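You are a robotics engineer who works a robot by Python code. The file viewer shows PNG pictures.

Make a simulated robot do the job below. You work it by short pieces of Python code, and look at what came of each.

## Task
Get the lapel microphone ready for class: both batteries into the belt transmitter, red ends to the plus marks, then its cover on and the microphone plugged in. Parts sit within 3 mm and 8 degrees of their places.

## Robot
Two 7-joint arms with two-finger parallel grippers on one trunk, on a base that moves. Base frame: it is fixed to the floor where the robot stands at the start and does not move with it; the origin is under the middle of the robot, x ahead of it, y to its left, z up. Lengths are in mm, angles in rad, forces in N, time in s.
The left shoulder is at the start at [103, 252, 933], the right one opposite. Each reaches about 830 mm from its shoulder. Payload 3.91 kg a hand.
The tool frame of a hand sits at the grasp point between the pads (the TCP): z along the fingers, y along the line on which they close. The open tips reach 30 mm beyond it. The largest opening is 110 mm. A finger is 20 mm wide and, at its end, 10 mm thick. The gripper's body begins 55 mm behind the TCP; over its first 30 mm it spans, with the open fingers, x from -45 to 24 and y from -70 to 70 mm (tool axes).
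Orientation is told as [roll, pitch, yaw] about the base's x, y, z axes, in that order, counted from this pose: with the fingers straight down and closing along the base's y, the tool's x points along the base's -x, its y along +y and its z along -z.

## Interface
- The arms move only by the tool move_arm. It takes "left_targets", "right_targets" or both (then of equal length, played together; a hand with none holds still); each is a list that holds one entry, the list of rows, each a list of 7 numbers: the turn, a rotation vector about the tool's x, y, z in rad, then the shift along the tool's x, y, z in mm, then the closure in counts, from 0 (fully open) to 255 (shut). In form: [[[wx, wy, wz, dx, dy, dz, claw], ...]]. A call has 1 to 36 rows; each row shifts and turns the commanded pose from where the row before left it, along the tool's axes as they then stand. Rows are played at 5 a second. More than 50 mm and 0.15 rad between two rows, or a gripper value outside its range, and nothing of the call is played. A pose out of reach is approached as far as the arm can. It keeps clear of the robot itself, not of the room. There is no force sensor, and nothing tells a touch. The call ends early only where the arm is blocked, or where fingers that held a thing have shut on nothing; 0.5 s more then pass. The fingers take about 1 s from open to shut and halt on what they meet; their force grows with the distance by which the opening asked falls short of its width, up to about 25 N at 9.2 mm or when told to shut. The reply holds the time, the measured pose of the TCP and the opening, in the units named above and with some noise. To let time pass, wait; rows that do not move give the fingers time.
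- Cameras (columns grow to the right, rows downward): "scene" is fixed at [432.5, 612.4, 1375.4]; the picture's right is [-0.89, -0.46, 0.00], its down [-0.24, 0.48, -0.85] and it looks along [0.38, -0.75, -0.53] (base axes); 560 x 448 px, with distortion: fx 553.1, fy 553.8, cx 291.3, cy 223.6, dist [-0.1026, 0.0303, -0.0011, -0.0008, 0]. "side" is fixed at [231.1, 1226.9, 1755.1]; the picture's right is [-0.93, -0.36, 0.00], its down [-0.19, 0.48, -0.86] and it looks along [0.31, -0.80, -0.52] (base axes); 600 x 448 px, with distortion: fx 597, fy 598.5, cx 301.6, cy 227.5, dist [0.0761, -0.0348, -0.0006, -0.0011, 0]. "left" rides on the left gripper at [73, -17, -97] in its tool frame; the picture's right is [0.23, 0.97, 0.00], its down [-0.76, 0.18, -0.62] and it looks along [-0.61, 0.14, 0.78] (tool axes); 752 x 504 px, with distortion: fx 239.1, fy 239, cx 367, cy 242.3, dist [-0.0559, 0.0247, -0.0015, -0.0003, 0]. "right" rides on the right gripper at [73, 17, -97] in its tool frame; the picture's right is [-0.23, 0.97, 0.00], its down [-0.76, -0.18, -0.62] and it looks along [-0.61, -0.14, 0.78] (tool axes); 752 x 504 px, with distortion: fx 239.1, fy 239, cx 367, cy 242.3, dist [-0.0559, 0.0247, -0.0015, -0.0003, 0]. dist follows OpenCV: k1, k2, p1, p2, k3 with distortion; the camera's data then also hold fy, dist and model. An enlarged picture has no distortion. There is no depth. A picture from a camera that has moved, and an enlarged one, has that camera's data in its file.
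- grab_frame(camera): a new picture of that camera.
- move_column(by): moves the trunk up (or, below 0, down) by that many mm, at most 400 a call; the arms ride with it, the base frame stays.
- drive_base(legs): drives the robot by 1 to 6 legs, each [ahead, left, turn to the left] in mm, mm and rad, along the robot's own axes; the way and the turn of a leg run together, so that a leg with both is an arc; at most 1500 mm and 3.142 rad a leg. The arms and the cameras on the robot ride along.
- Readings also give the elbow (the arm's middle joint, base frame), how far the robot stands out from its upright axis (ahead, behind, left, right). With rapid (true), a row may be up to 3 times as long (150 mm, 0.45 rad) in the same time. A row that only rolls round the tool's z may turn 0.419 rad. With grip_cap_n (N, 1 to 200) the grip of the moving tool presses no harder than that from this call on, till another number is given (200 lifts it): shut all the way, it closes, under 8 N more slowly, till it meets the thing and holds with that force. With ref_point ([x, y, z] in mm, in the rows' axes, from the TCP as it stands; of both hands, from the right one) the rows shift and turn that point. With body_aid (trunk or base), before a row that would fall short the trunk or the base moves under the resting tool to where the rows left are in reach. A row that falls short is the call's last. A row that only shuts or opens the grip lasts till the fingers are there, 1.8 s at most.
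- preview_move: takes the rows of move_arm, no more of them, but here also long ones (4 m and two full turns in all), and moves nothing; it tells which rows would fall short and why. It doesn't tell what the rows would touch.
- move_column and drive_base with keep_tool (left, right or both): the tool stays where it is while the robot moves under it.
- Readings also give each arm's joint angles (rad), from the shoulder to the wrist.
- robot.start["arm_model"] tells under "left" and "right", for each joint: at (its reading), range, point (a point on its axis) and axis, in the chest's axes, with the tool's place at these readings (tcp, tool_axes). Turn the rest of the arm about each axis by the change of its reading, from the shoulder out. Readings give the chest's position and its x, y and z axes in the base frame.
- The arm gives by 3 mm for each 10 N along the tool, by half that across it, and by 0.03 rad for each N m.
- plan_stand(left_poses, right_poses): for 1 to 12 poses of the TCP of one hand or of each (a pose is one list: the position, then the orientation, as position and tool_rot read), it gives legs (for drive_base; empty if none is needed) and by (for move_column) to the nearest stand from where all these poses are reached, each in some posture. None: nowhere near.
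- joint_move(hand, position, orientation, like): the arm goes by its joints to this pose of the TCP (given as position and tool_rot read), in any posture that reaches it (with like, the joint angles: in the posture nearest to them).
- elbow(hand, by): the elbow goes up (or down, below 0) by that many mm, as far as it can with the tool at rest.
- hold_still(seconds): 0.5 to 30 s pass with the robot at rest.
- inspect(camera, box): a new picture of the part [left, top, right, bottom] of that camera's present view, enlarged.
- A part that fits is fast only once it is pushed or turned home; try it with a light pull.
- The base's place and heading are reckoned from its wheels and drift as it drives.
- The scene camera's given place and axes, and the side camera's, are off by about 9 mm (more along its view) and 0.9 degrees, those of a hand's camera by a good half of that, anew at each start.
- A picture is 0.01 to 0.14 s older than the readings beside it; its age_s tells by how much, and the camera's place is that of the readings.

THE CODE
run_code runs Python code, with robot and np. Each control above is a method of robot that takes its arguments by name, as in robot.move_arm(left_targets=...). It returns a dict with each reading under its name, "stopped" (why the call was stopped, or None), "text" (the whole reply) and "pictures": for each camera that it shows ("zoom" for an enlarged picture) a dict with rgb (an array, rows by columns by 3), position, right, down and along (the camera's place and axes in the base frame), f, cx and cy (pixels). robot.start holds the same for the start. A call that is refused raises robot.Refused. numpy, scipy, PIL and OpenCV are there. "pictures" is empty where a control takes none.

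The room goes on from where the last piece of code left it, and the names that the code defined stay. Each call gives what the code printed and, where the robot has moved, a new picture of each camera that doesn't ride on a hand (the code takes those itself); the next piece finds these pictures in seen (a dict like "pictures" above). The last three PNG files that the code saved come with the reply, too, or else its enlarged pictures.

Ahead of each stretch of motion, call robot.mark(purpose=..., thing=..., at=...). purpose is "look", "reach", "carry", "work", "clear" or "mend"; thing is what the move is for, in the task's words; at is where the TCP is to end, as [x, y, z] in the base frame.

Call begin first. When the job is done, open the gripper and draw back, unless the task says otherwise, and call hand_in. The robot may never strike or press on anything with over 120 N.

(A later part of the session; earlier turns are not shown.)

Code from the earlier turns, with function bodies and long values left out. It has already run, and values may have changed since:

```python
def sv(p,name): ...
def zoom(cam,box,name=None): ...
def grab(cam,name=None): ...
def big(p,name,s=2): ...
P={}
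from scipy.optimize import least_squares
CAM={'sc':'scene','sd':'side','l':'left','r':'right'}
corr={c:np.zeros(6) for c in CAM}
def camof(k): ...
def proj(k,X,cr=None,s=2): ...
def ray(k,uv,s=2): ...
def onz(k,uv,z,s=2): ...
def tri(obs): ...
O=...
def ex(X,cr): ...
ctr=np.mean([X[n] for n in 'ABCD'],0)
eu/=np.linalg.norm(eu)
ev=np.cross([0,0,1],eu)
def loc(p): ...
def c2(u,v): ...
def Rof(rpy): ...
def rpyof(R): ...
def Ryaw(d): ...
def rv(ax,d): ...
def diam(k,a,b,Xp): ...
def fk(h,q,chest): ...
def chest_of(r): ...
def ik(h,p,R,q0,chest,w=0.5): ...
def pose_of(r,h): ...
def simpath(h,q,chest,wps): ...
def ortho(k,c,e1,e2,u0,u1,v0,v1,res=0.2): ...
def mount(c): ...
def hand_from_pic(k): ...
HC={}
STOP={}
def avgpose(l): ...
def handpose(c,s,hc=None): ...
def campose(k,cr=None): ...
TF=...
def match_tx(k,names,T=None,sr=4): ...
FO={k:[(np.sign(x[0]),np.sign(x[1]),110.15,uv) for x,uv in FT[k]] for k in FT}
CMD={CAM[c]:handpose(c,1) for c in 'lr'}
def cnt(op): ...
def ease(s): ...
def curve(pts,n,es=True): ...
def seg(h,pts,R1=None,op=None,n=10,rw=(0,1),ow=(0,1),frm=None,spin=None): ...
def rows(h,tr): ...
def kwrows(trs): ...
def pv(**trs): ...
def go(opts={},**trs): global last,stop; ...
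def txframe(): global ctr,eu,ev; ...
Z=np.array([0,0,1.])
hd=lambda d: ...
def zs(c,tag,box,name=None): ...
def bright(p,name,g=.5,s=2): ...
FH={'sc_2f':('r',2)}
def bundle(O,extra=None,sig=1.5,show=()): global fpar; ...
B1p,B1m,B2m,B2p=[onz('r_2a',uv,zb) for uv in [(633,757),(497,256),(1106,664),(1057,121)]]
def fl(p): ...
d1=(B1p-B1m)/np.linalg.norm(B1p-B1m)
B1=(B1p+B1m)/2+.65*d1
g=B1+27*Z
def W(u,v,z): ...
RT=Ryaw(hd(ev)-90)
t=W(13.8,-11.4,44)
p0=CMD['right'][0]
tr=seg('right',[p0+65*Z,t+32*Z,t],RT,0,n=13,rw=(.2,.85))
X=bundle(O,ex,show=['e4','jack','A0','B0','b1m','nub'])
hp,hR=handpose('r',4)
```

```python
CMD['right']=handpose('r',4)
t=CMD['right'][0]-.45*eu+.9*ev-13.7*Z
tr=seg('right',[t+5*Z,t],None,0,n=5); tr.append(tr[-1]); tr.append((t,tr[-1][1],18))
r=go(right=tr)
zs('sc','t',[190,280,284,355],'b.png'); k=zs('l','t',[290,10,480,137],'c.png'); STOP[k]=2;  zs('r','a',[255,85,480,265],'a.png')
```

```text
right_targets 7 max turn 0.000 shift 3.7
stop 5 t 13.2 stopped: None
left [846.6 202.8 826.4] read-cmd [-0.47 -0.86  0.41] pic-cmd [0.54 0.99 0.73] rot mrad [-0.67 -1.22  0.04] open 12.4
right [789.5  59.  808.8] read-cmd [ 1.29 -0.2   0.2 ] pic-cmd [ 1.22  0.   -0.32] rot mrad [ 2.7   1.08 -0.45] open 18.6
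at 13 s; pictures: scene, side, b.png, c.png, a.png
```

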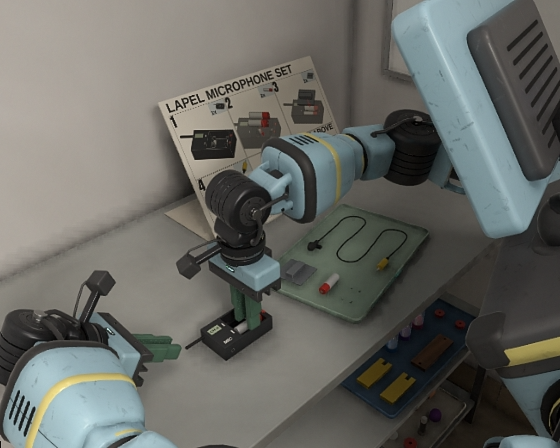

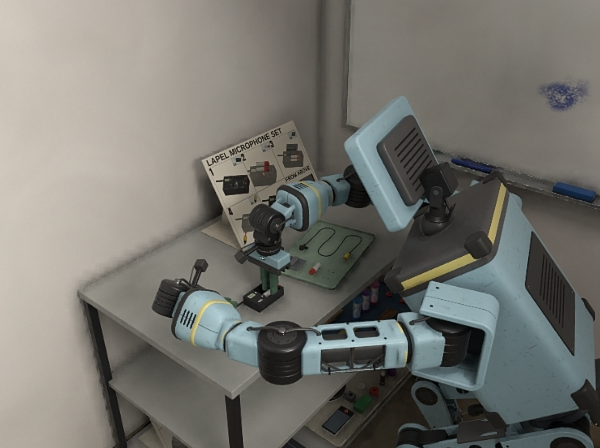

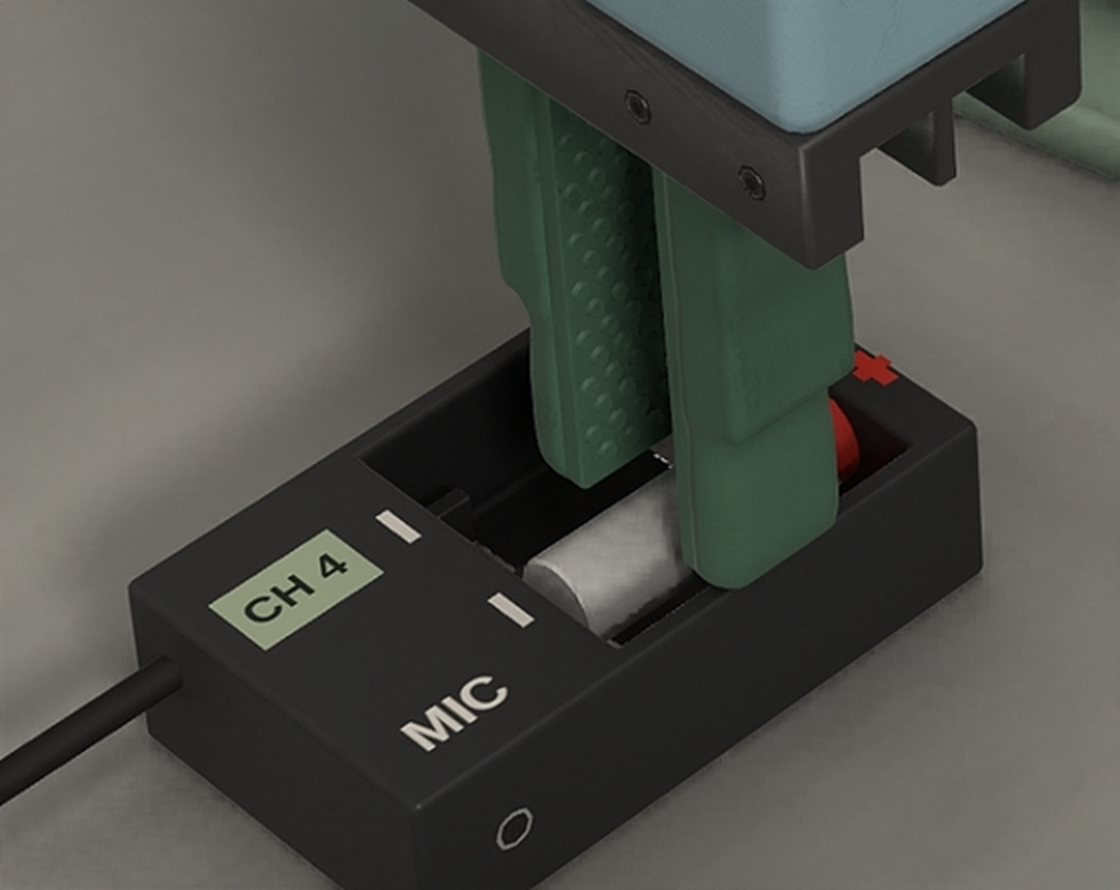

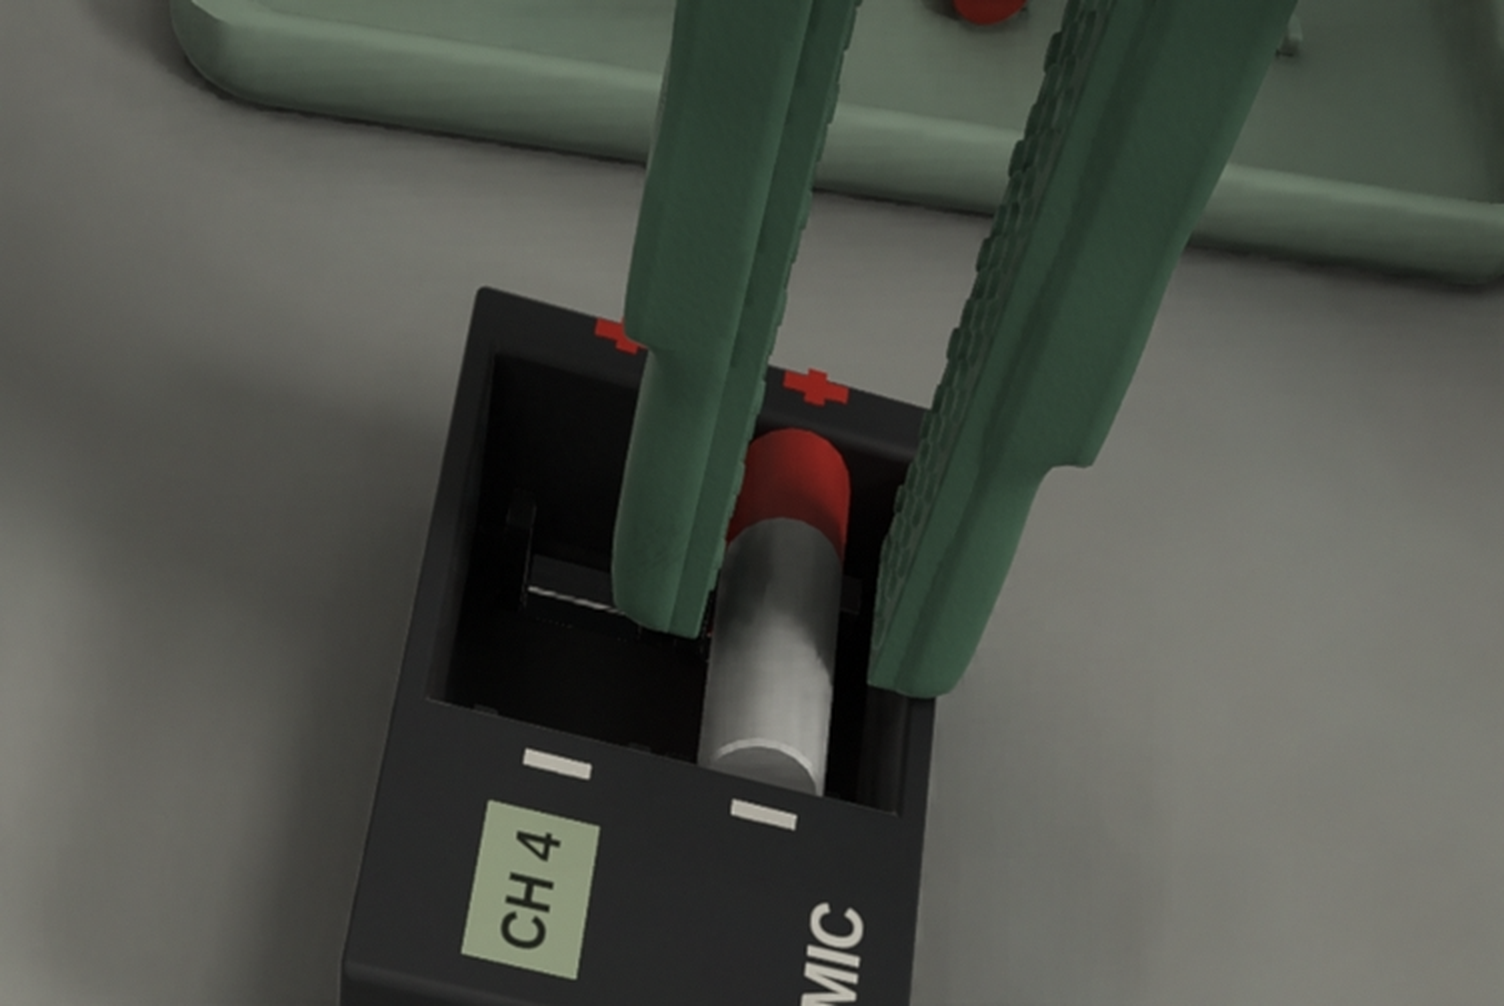

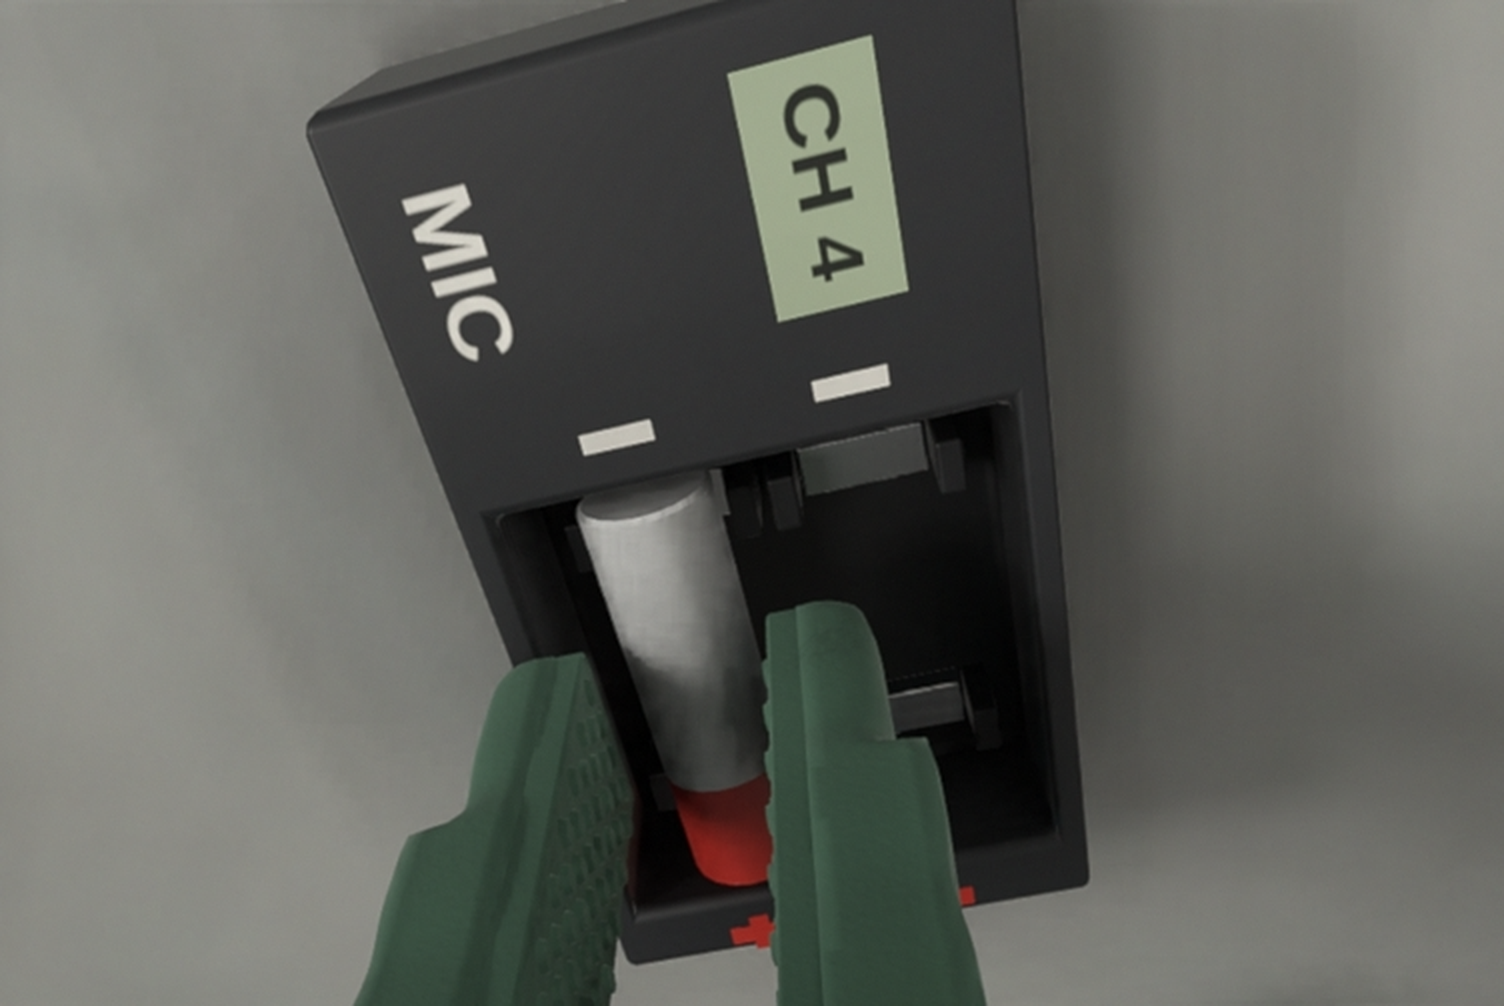

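```python
TL={n:loc(X[n]) for n in list(TF)+['d1','d2','d3','d4','jack']}; print(TL)
ctr0,ev0=ctr.copy(),ev.copy()
def fit_tx(obs,usez=False):
    global ctr,eu,ev
    a0=np.radians(hd(ev))
    def fr(x):
        v=np.array([np.cos(x[2]),np.sin(x[2]),0]); return np.array([x[0],x[1],ctr0[2]]),np.cross(v,Z),v
    def f(x):
        c,u,v=fr(x); return np.concatenate([proj(k,c+TL[n]@np.array([u,v,Z]))-uv for k in obs for n,uv in obs[k].items()])
    s=least_squares(f,[ctr[0],ctr[1],a0]); ctr,eu,ev=fr(s.x); print('tx',ctr,ctr-ctr0,'turn',hd(ev)-hd(ev0),'rms',np.sqrt(np.mean(s.fun**2)))
def fit_hand(c,st,pts):
    def f(x):
        cr=dict(corr); cr['hc']={(c,st):x}
        return np.r_[np.concatenate([(proj(k,Xw,cr)-uv)/1.5 for k,Xw,uv in pts]),x/[.002,.002,.002,.9,.9,.9]]
    s=least_squares(f,np.zeros(6),x_scale='jac'); HC[c,st]=s.x; hp,hR=handpose(c,st)
    print('hand',c,hp,'loc',loc(hp),np.degrees(rpyof(hR)),'-cmd',hp-CMD[CAM[c]][0],'cost',s.cost); return hp,hR
def txpts(k,names): return [(k,W(*TL[n]),uv) for n,uv in match_tx(k,names).items()]
def fit_cyl(rims,sil,e0,rad=7.15,d0=None):
    d0=eu if d0 is None else d0; s0=np.cross(Z,d0)
    def un(x):
        d=d0+x[3]*s0+x[4]*Z; return x[:3],d/np.linalg.norm(d)
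    def f(x):
        e,d=un(x); r=[]
        for k,l,uvs in rims:
            for uv in uvs:
                t,dd=ray(k,uv); c=e+l*d; q=t+dd*((c-t)@d)/(dd@d); r.append((np.linalg.norm(q-c)-rad)*abs(dd@d))
        for k,uvs in sil:
            for uv in uvs:
                t,dd=ray(k,uv); n=np.cross(dd,d); r.append(abs((e-t)@n)/np.linalg.norm(n)-rad)
        return np.r_[r,x[3:]*.5]
    s=least_squares(f,np.r_[e0,0,0]); e,d=un(s.x); print('end',loc(e),'other',loc(e+48.7*d),'deg',np.degrees(s.x[3:]),'rms',np.sqrt(np.mean(s.fun**2))); return e,d
fit_tx({'sc_5t':match_tx('sc_5t',['pN','mF','mN','disp','mic']),'l_5t':match_tx('l_5t',['pN','mF','mN','disp'])})
fit_hand('r',5,txpts('r_5a',['mF','mN','disp','mic']))
e,d=fit_cyl([('l_5t',.4,[(722,744),(758,738),(790,746),(812,766)]),('l_5t',48.4,[(770,433),(796,428),(825,438),(845,462)]),('sc_5t',.4,[(536,558),(560,569),(580,596),(589,625)]),('r_5a',.4,[(595,524),(625,527),(670,516),(700,498)]),('r_5a',48.4,[(715,881),(745,886)])],
 [('l_5t',[(699,760),(722,580),(824,790),(849,500)]),('sc_5t',[(560,541),(660,473)]),('r_5a',[(580,530),(698,865),(718,510),(760,655)])],W(-11,-11.4,-8))
```

```text
{'pF': array([46.89, 11.68,  0.27]), 'pN': array([ 46.98, -11.28,   0.33]), 'mF': array([-17.94,  11.69,   0.29]), 'mN': array([-17.93, -11.29,   0.32]), 'disp': array([-34.87,  12.17,   0.36]), 'mic': array([-35.13, -20.6 ,   0.61]), 'd1': array([-44.81,  18.28,   0.33]), 'd2': array([-24.74,  18.2 ,   0.29]), 'd3': array([-24.9 ,   6.17,   0.42]), 'd4': array([-44.89,   6.19,   0.36]), 'jack': array([-34.99, -30.08, -13.91])}
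tx [803.93  68.3  778.23] [ 0.6 -0.3  0. ] turn 0.2761326618783393 rms 0.8296173734132066
hand r [788.87  58.9  808.49] loc [ 13.49 -11.55  30.26] [   0.03   -0.03 -107.84] -cmd [ 0.65 -0.31 -0.11] cost 0.29725874667036206
end [-10.6  -11.16  -4.53] other [ 38.09 -10.79  -5.65] deg [ 0.43 -1.32] rms 0.15042970887693102
at 13 s; pictures: none, as the robot has not moved
```

```python
CMD['right']=handpose('r',5); RT=Ryaw(hd(ev)-90)
a=W(13.8,-11.2,36); b=W(13.8,-11.3,19.5)
robot.mark(purpose='work',thing='first battery',at=fl(W(13.8,-11.3,25.4)))
tr=[(a-1.5*Z,RT,18),(a,RT,17),(a,RT,0)]+seg('right',[b],RT,0,n=7,frm=(a,RT,0))
r=go(right=tr)
def crop(k,box,name,g=1,s=2):
    im=P[k]['rgb'][box[1]//2:box[3]//2,box[0]//2:box[2]//2]; bright(dict(rgb=im),name,g,s)
zs('sc','t',[190,280,284,355],'b.png'); k=zs('l','t',[290,10,480,137],'c.png'); STOP[k]=2;  zs('r','a',[255,85,480,265],'a.png')
fit_tx({'sc_6t':match_tx('sc_6t',['pN','mF','mN','disp','mic']),'l_6t':match_tx('l_6t',['pF','mF','mN','disp'])})
fit_hand('r',6,txpts('r_6a',['mF','mN','disp','mic','pF']))
```

```text
right_targets 10 max turn 0.007 shift 4.3
stop 6 t 16.2 stopped: None
left [847.1 203.2 825.4] read-cmd [ 0.03 -0.46 -0.59] pic-cmd [-0.62  0.54  0.65] rot mrad [ 0.72 -1.43  1.15] open 12.4
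right [789.9  58.1 801.8] read-cmd [ 0.89 -0.43  4.07] pic-cmd [ 0.46 -0.06  4.76] rot mrad [ 2.8  -1.32  1.59] open 0.1
tx [804.49  68.74 778.23] [1.16 0.14 0.  ] turn 0.4150484344007843 rms 2.4745133604284577
hand r [789.49  58.69 802.99] loc [ 14.06 -11.33  24.77] [   0.02    0.19 -107.32] -cmd [0.48 0.15 5.27] cost 0.9702637693629804
at 16 s; pictures: scene, side, b.png, c.png, a.png
```

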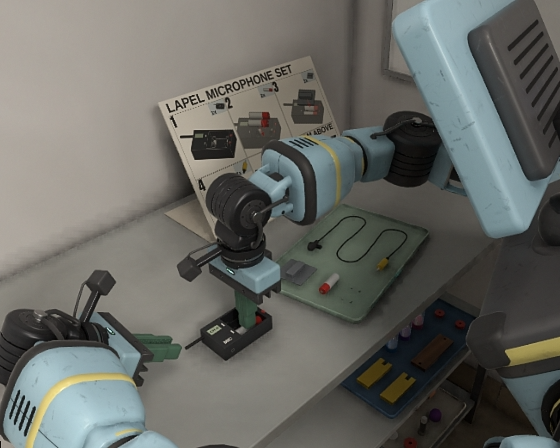

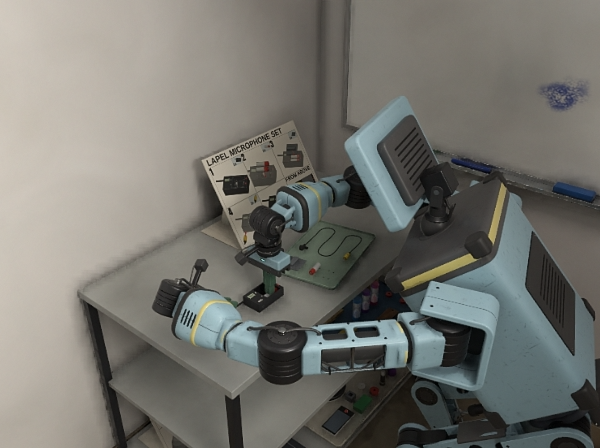

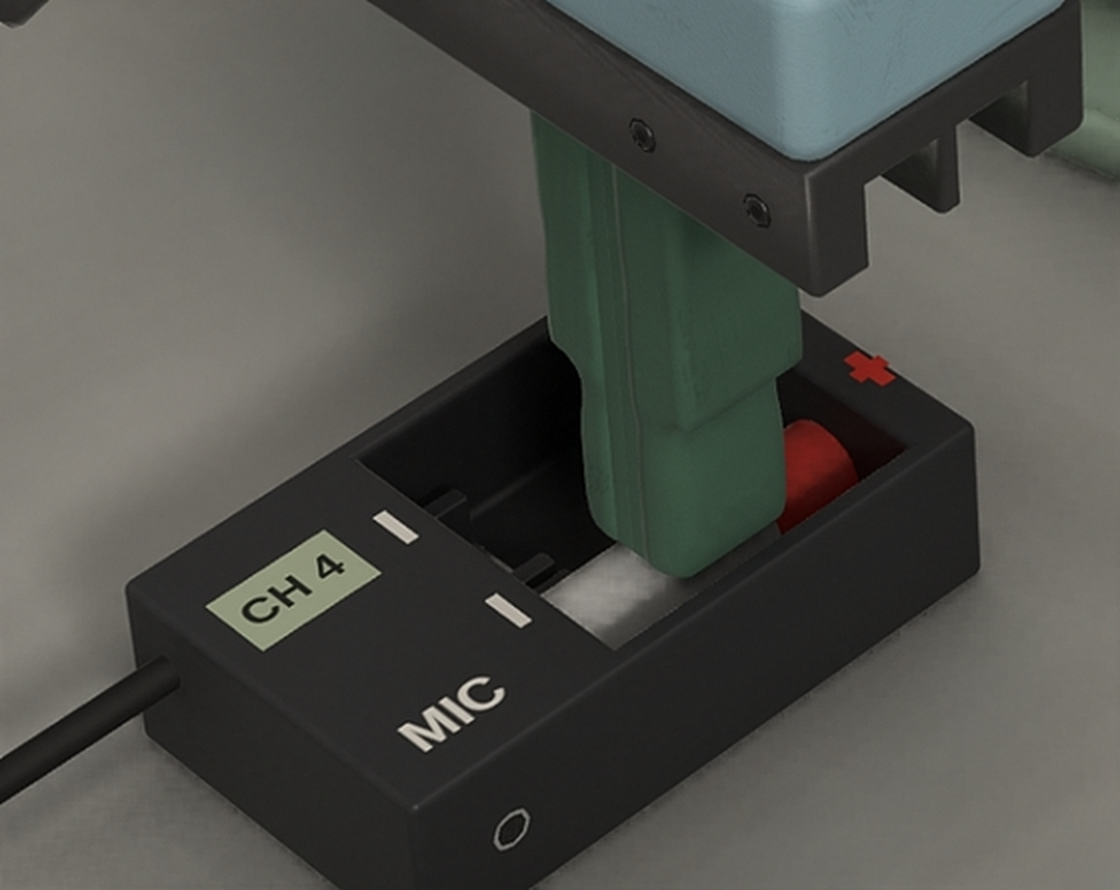

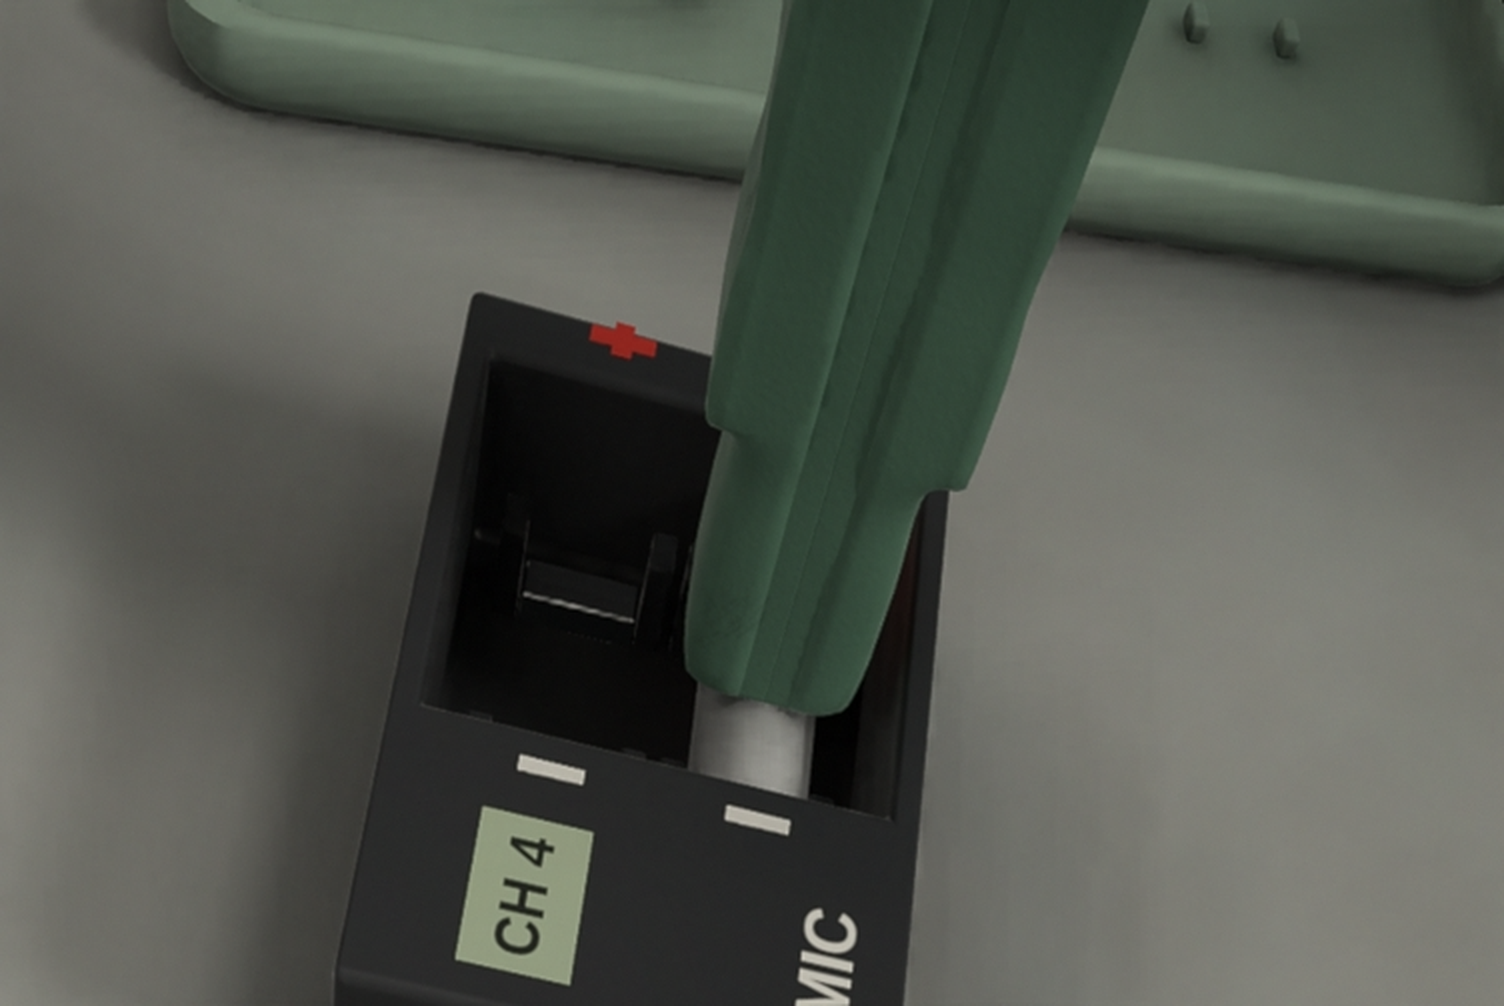

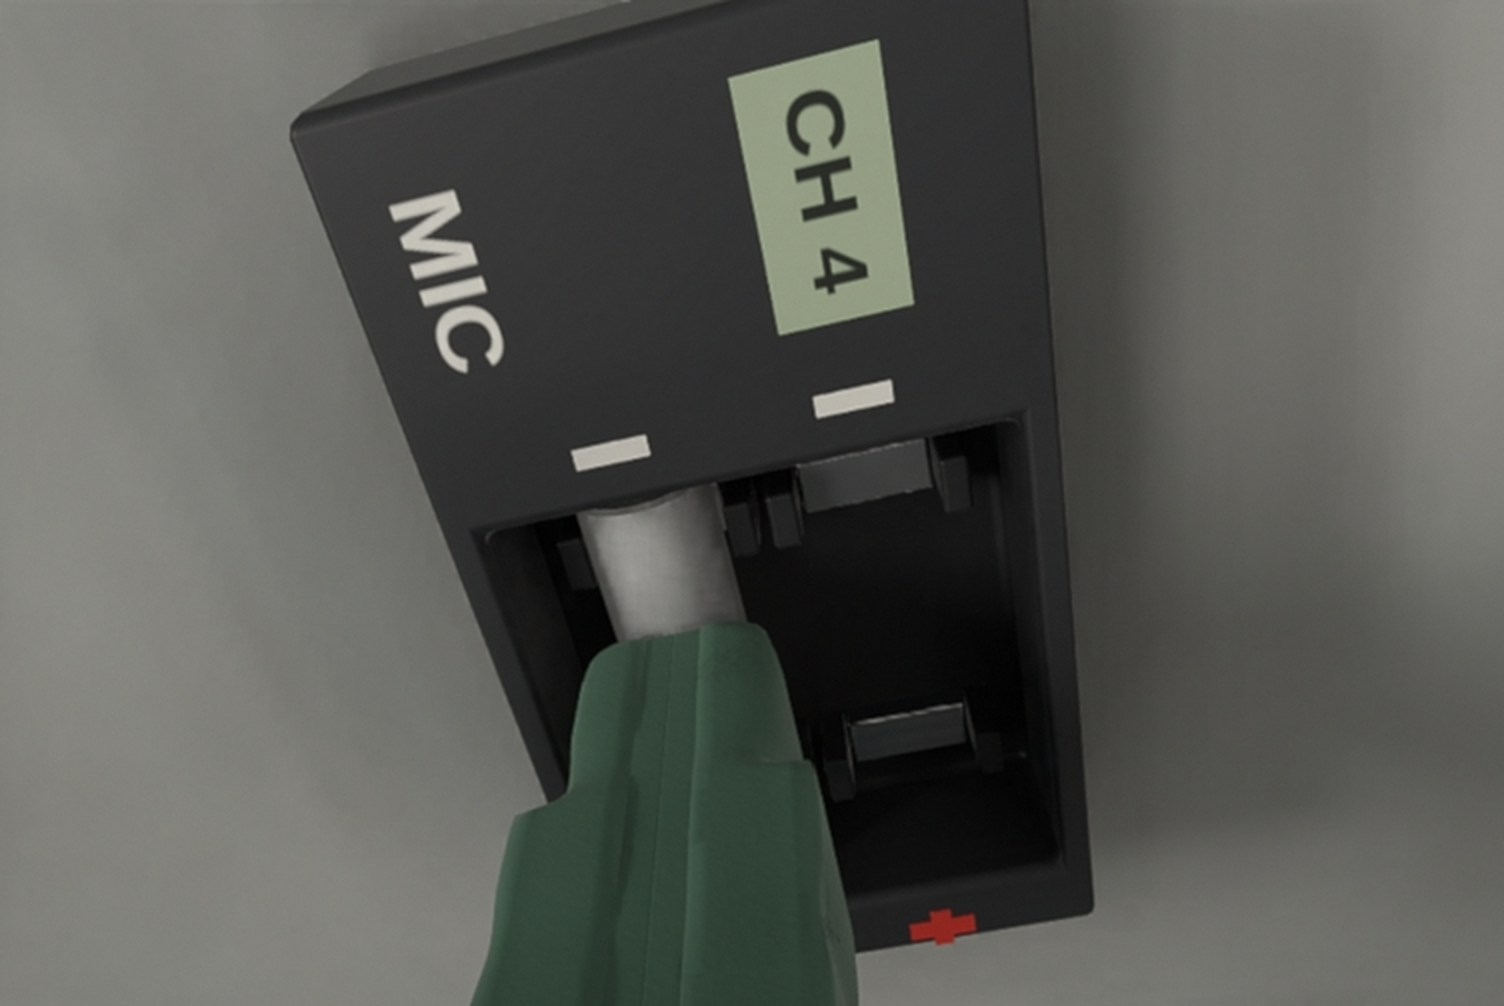

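```python
zb=(X['b1m'][2]+X['nub'][2])/2
B2m,B2p=[onz('r_2a',uv,zb) for uv in [(1106,664),(1057,121)]]
d2=(B2p-B2m)/np.linalg.norm(B2p-B2m); B2=(B2p+B2m)/2+.65*d2; print(B2,hd(d2))
g=B2+27*Z; p0=CMD['right'][0]; R2=Ryaw(hd(d2))
def tpath(h,pts,R1,op,n,rw,ow,spin=None):
    # spline run by its own parameter, so that the turn has time in the middle
    tr=seg(h,pts,R1,op,n,rw,ow,spin=spin); return tr
tr=seg('right',[p0+55*Z,g+65*Z,g],R2,28,n=17,rw=(.2,.85),ow=(.25,.7),spin=-1)
for p,R,o in tr: print(p,round(np.degrees(rpyof(R)[2])),round(o))
pv(right=tr)
```

```text
[ 720.25 -103.29  761.4 ] 82.99658721976098
[788.93  58.33 803.09] -107 0
[788.38  57.04 811.65] -107 0
[786.74  53.18 822.4 ] -107 0
[783.36  45.23 833.34] -113 0
[778.19  33.05 842.24] -125 3
[771.75  17.9  848.23] -139 6
[764.58   1.03 851.61] -156 10
[757.04 -16.71 852.97] -175 14
[749.41 -34.68 852.71] 166 17
[741.91 -52.33 850.42] 147 21
[734.89 -68.84 845.41] 129 25
[728.87 -83.02 837.1 ] 112 28
[724.45 -93.41 825.85] 98 28
[721.88 -99.48 813.55] 87 28
[ 720.7  -102.24  802.39] 83 28
[ 720.32 -103.15  793.76] 83 28
[ 720.25 -103.29  788.4 ] 83 28
right_targets 17 max turn 0.333 shift 19.5
every row is in reach
at 16 s; pictures: scene, side
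```

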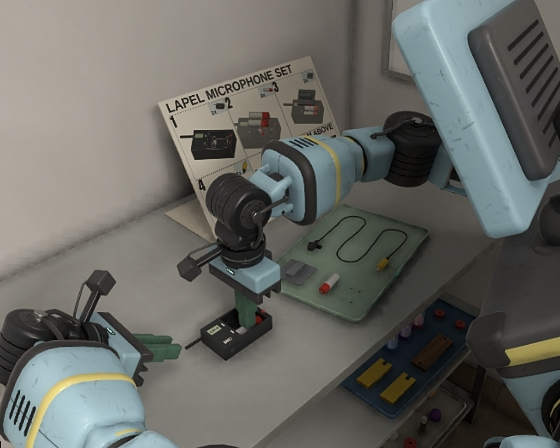

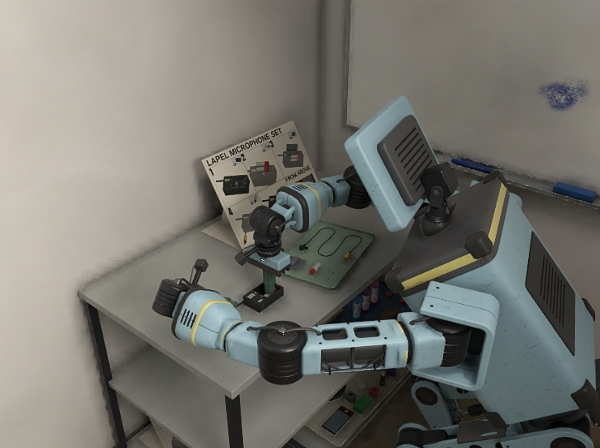

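```python
robot.mark(purpose='reach',thing='second battery',at=fl(g))
try:
    r=go(right=seg('right',[p0+55*Z,g+65*Z,g+16*Z],R2,28,n=16,rw=(.2,.95),ow=(.25,.7),spin=-1))
except robot.Refused as e:
    print('refused',e)
    r=go(right=seg('right',[p0+55*Z,g+65*Z,g+16*Z],R2,28,n=30,rw=(.15,1),ow=(.25,.7),spin=-1))
print(r['right_joint angles'])
zs('sc','t',[190,280,284,355]); k=zs('l','t',[290,10,480,137],'c.png'); STOP[k]=2;  zs('r','a',[270,135,450,255],'a.png'); zs('sc','f',[285,235,379,310],'b.png')
fit_tx({'sc_7t':match_tx('sc_7t',list(TF)),'l_7t':match_tx('l_7t',['pF','pN','mF','mN','disp'])})
```

```text
right_targets 16 max turn 0.307 shift 19.7
refused row 5 steps farther than a row can; nothing moved
right_targets 30 max turn 0.145 shift 10.5
stop 7 t 22.6 stopped: None
left [847.6 203.4 825.2] read-cmd [ 0.53 -0.26 -0.79] pic-cmd [0.8  1.05 0.92] rot mrad [ 0.09 -0.54  0.39] open 12.4
right [ 720.1 -103.1  802.9] read-cmd [-0.15  0.19 -1.5 ] pic-cmd [-1.48  0.3  -0.82] rot mrad [ 0.72 -1.92 -1.23] open 28.0
[2.705, 0.468, -1.95, 1.808, -1.215, 1.328, 2.915]
tx [804.22  68.58 778.23] [ 0.88 -0.02  0.  ] turn 0.317221492813772 rms 0.6185339022332867
at 23 s; pictures: scene, side, c.png, a.png, b.png
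```

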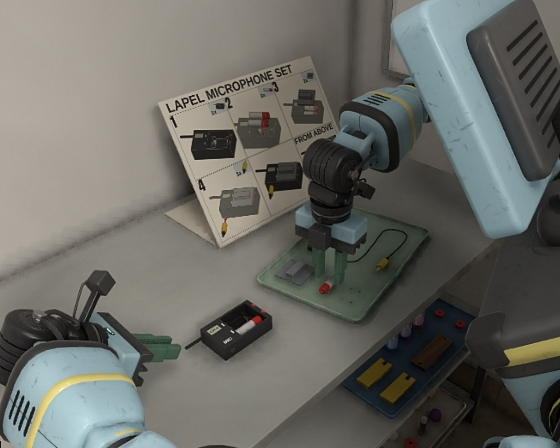

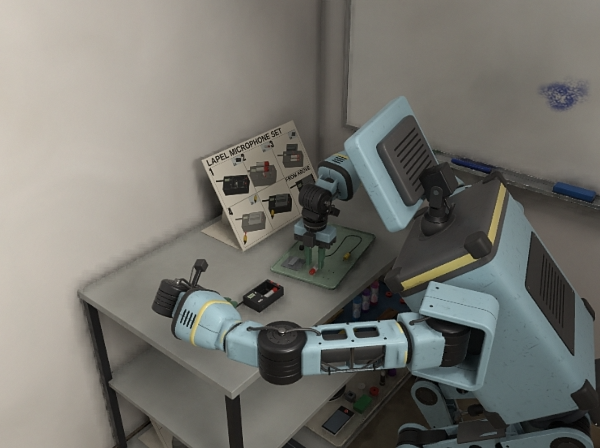

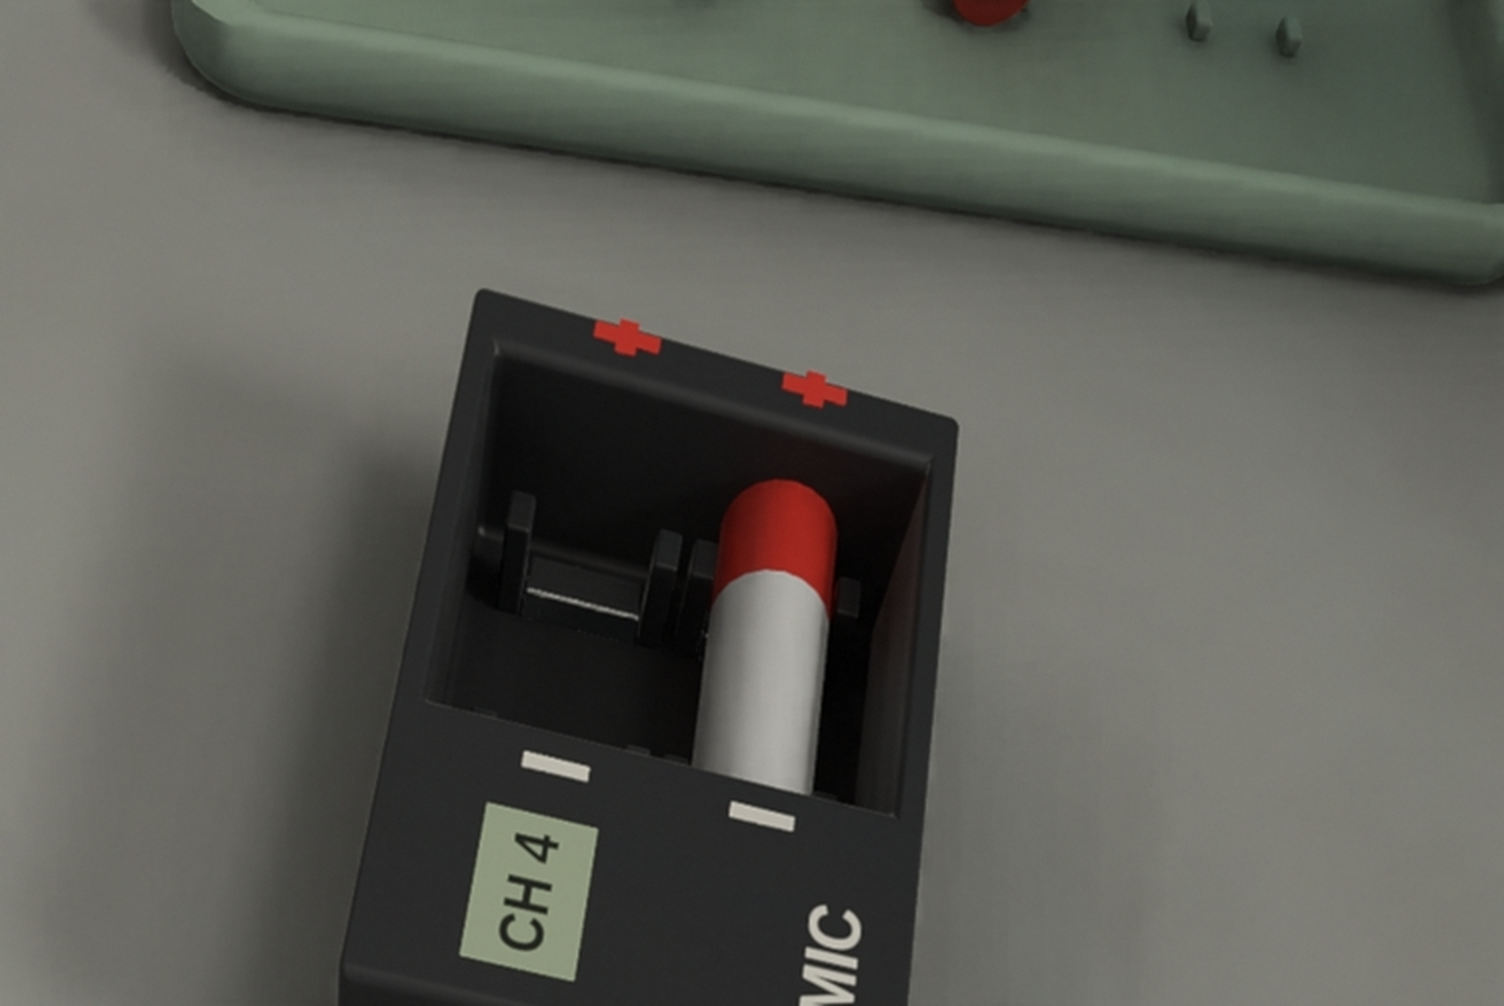

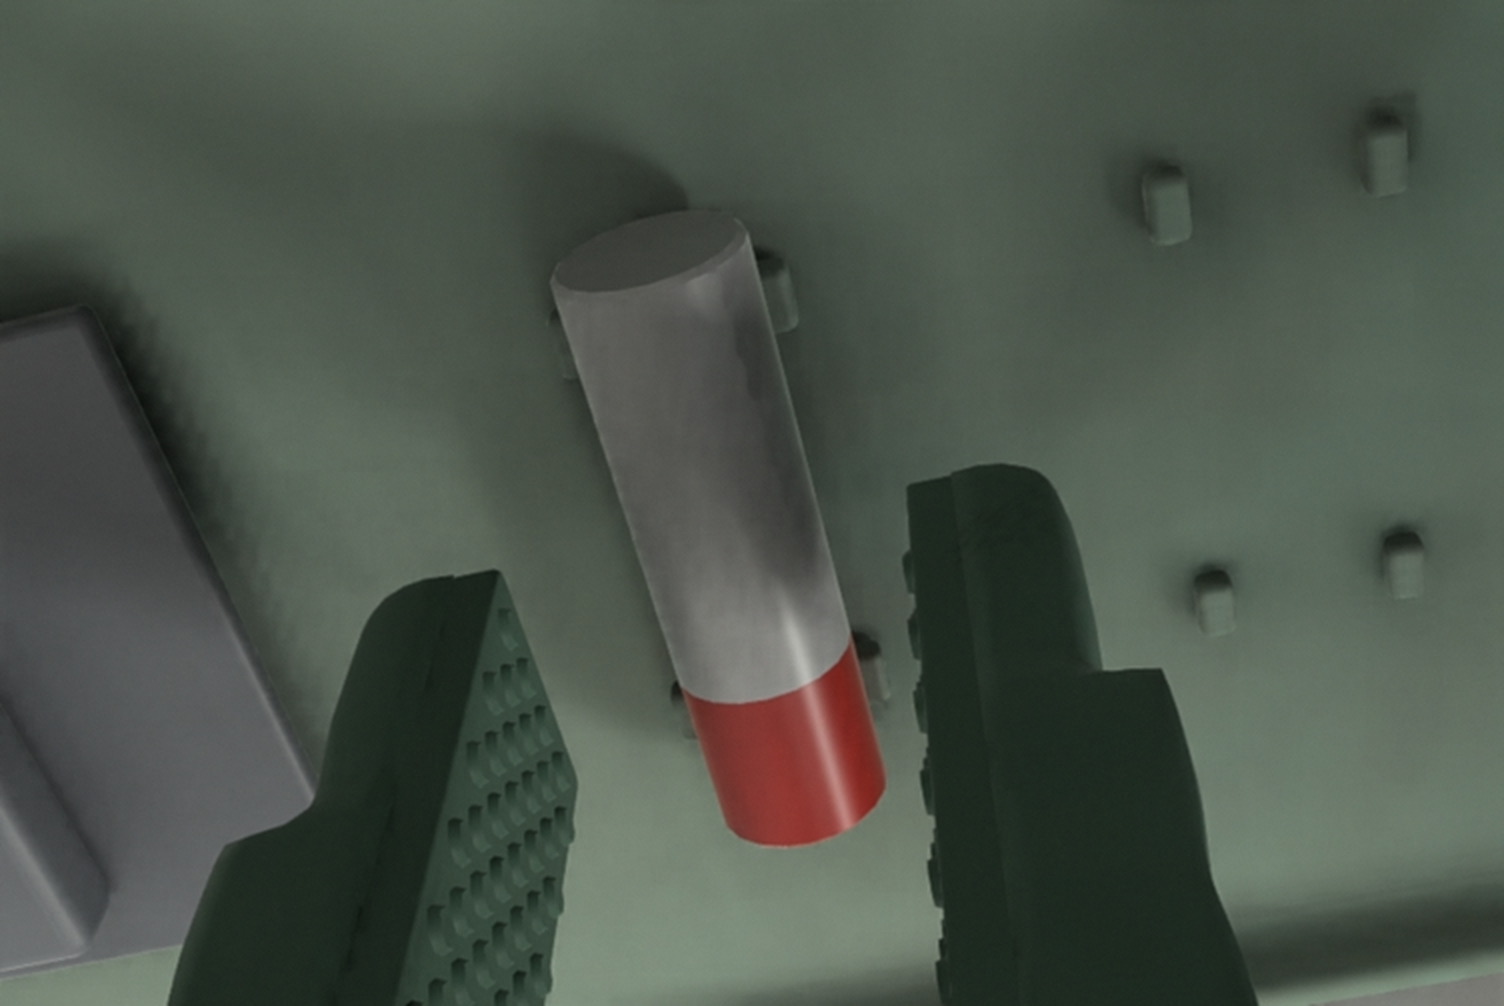

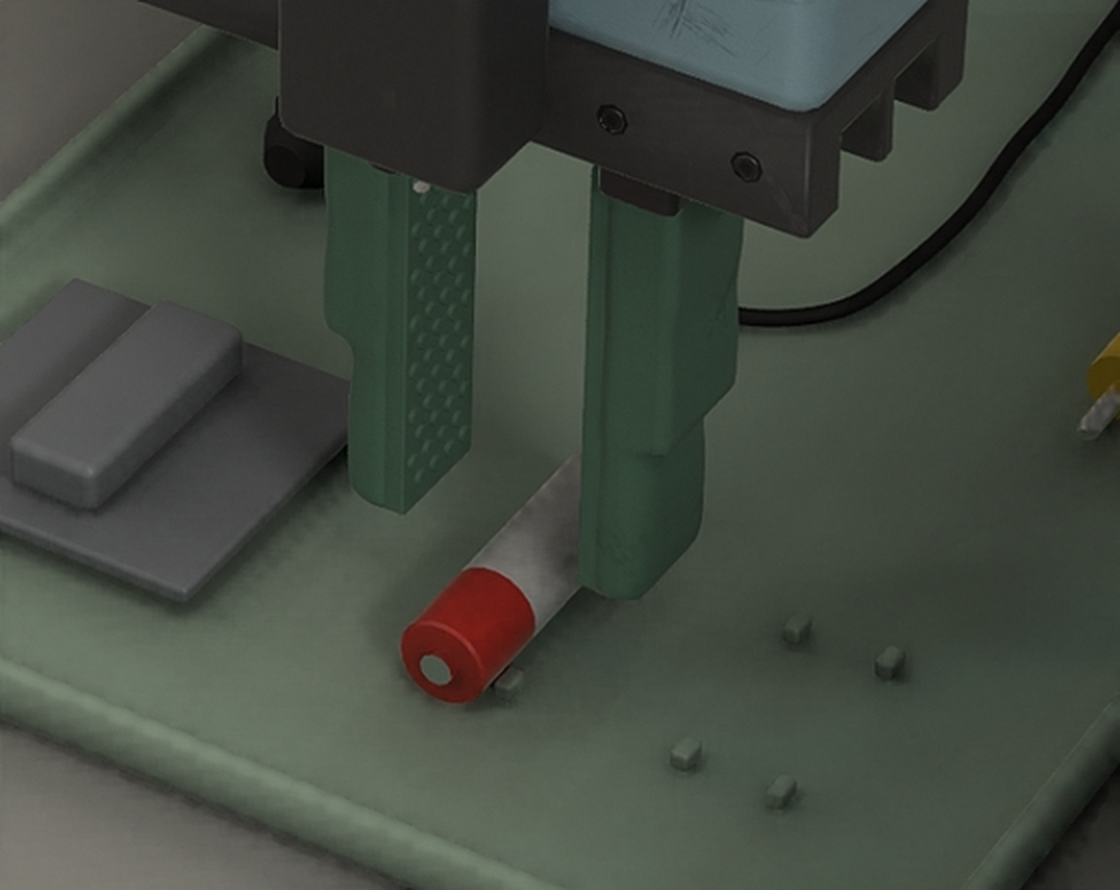

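```python
O['r_7a']=dict(b2m=(650,251),k1=(1386,163),k2=(1405,574),k5=(1168,212),k6=(1215,611),c3=(84,318))
O['sc_7f']=dict(k5=(798,626),k6=(686,751),k1=(890,658),k2=(782,788))
O['r_2a']['b2m']=(1106,666)
FO['r_7a']=[(1,-1,28,(499,568)),(-1,-1,28,(579,783)),(1,1,28,(906,485))]
FO['sc_7f']=[(-1,-1,28,(403,515)),(1,-1,28,(470,449)),(-1,1,28,(580,586))]; FH['sc_7f']=('r',7)
X=bundle(O,ex,show=['b2m','nub','mN','pF','tip','c1','c2','c3','c4'])
hp,hR=handpose('r',7); print(hp,np.degrees(rpyof(hR)),hp-CMD['right'][0],hR.T@((X['b2m']+X['nub'])/2-hp),hd(X['nub']-X['b2m']))
txframe(); ctr0,ev0=ctr.copy(),ev.copy(); TL={n:loc(X[n]) for n in TL}
fit_tx({'sc_7t':match_tx('sc_7t',list(TF)),'l_7t':match_tx('l_7t',['pF','pN','mF','mN','disp'])})
big(P['sc_7t'],'a.png')
```

```text
cost 59.623706784338786 278 max 2.374638816799478 fpar [9.75 0.93]
sc [-0.19 -0.12  0.93] [ 7.26 -0.79  7.22]
sd [ 0.03 -0.49  0.08] [-1.02  1.39 -8.  ]
l [-0.03 -0.42  0.41] [1.72 4.05 6.47]
r [-0.12  0.35 -0.22] [ 4.92 -1.96  0.23]
('l', 0) [ 0.23 -0.37  0.42] [1.11 0.1  0.09]
('l', 1) [-1.31  0.66 -1.4 ] [0.04 0.11 0.31]
('l', 2) [ 0.48  0.3  -0.31] [-0.56  0.1  -0.62]
('r', 0) [ 0.47 -0.59  0.14] [0.44 1.29 0.43]
('r', 1) [-0.54 -0.02  2.08] [-0.44 -0.22  0.25]
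('r', 2) [ 0.87  1.13 -0.57] [-0.69  0.54 -0.  ]
('r', 3) [ 0.15 -0.16  0.14] [ 0.26 -0.42  0.44]
('r', 4) [-0.19 -0.48 -0.07] [ 0.93 -0.22 -0.25]
('r', 7) [ 0.24 -0.41 -0.06] [ 0.45  0.04 -0.4 ]
b2m [ 716.86 -128.5   761.32] [0.39 0.41 0.55]
nub [723.07 -77.79 761.76] [0.36 0.39 0.49]
mN [797.99  89.03 778.48] [0.39 0.39 0.45]
pF [800.13  20.27 778.43] [0.4  0.44 0.47]
tip [ 656.9  -173.59  760.44] [0.42 0.46 0.55]
c1 [821.81 -86.97 759.32] [0.45 0.42 0.49]
c2 [ 815.18 -144.02  759.42] [0.47 0.48 0.52]
c3 [ 758.08 -137.31  759.3 ] [0.39 0.41 0.47]
c4 [764.74 -80.34 759.12] [0.38 0.39 0.48]
[ 719.89 -103.    802.83] [-0.13 -0.07 82.92] [-0.36  0.29 -1.57] [ 0.18  0.   41.3 ] 83.02489468557758
[803.28  68.5  778.16] -17.7151801604114
tx [804.17  68.48 778.16] [ 0.89 -0.02  0.  ] turn 0.3165996644383142 rms 0.5967454238897202
at 23 s; pictures: a.png
```

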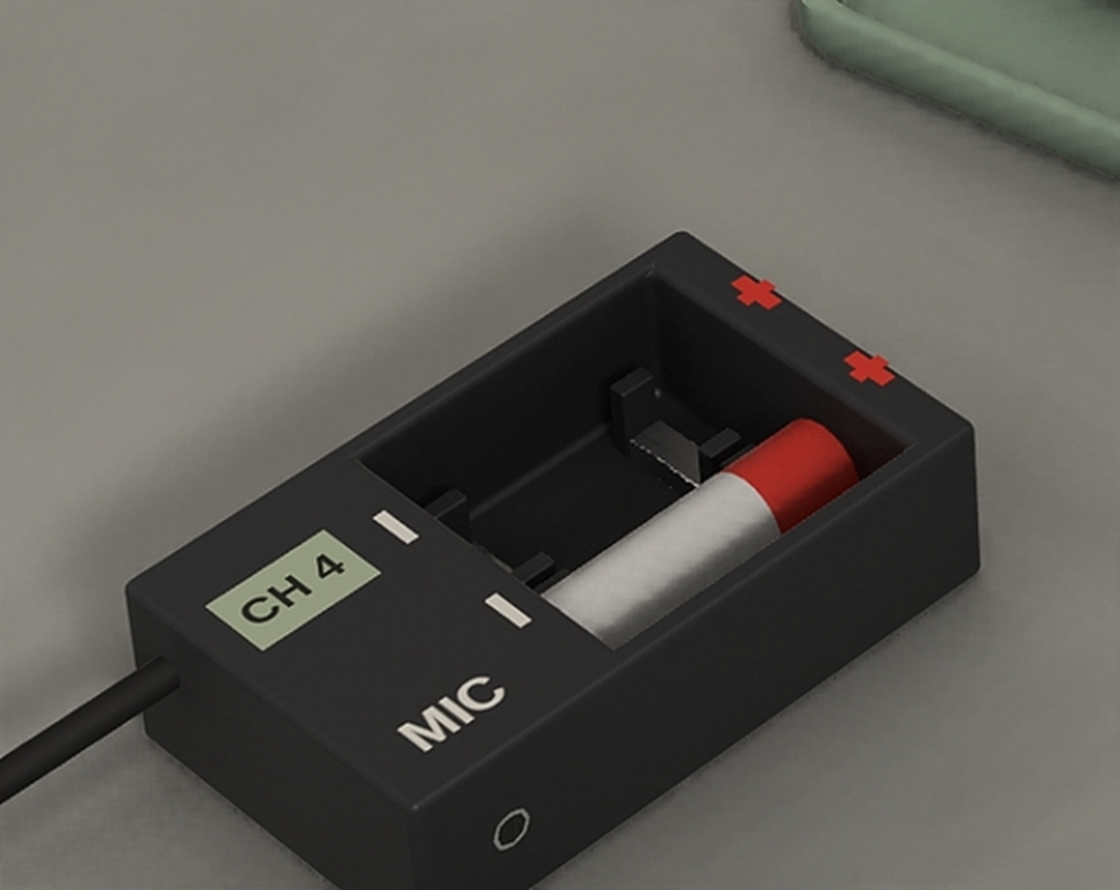

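```python
fit_cyl([('l_7t',48.4,[(735,503),(758,485),(785,479),(812,489),(830,510)]),('sc_7t',48.4,[(808,419),(830,430),(848,452),(858,475)])],[('l_7t',[(693,760),(718,560),(812,785),(836,560)]),('sc_7t',[(550,591),(640,530),(780,431)])],W(-11,-11.4,-11))
CMD['right']=handpose('r',7)
g=(X['b2m']+X['nub'])/2+27*Z
tr=seg('right',[g],R2,22,n=3); tr.append((g,R2,0))
r=go(right=tr)
assert 11.5<r['right_opening']<15
RT=Ryaw(hd(ev)-90); t=W(13.8,11.5,44); p0=g
robot.mark(purpose='carry',thing='second battery',at=fl(W(13.8,11.5,31)))
r=go(right=seg('right',[p0+75*Z,t+32*Z,t],RT,0,n=31,rw=(.14,.98),spin=1))
zs('sc','t',[190,280,284,355]); k=zs('l','t',[290,10,480,137]); STOP[k]=2;  zs('r','a',[255,85,480,265])
crop('sc_9t',(0,0,1120,890),'a.png'); crop('l_9t',(0,0,1000,1000),'b.png'); crop('r_9a',(0,0,1000,1000),'c.png')
fit_hand('r',9,txpts('r_9a',['mF','mN','disp','mic','pN']))
```

```text
end [-10.2  -11.51 -12.23] other [ 38.5  -11.19 -11.78] deg [0.38 0.54] rms 0.08178805264208507
right_targets 4 max turn 0.001 shift 6.4
stop 8 t 24.4 stopped: None
left [847.6 203.2 825.1] read-cmd [ 0.53 -0.46 -0.89] pic-cmd [0.79 0.85 0.92] rot mrad [ 0.1  -0.5   0.28] open 12.4
right [ 720.9 -103.4  788.3] read-cmd [ 0.93 -0.26 -0.24] pic-cmd [-0.29  0.05  0.1 ] rot mrad [-0.15  5.94 -2.43] open 13.6
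right_targets 31 max turn 0.142 shift 10.5
stop 9 t 31.1 stopped: None
left [847.6 203.3 825.1] read-cmd [ 0.53 -0.36 -0.89] pic-cmd [0.78 0.96 0.83] rot mrad [ 0.1  -0.45  0.27] open 12.4
right [812.7  52.5 822.8] read-cmd [1.68 0.62 0.64] pic-cmd [ 0.18 -0.29  0.19] rot mrad [-1.86  5.64  4.03] open 13.7
no match r_9a pN 0.0
hand r [811.78  52.39 822.58] loc [13.08 12.08 44.42] [  -0.28   -0.19 -107.16] -cmd [0.77 0.51 0.42] cost 0.1339539756322181
at 31 s; pictures: scene, side, a.png, b.png, c.png
```

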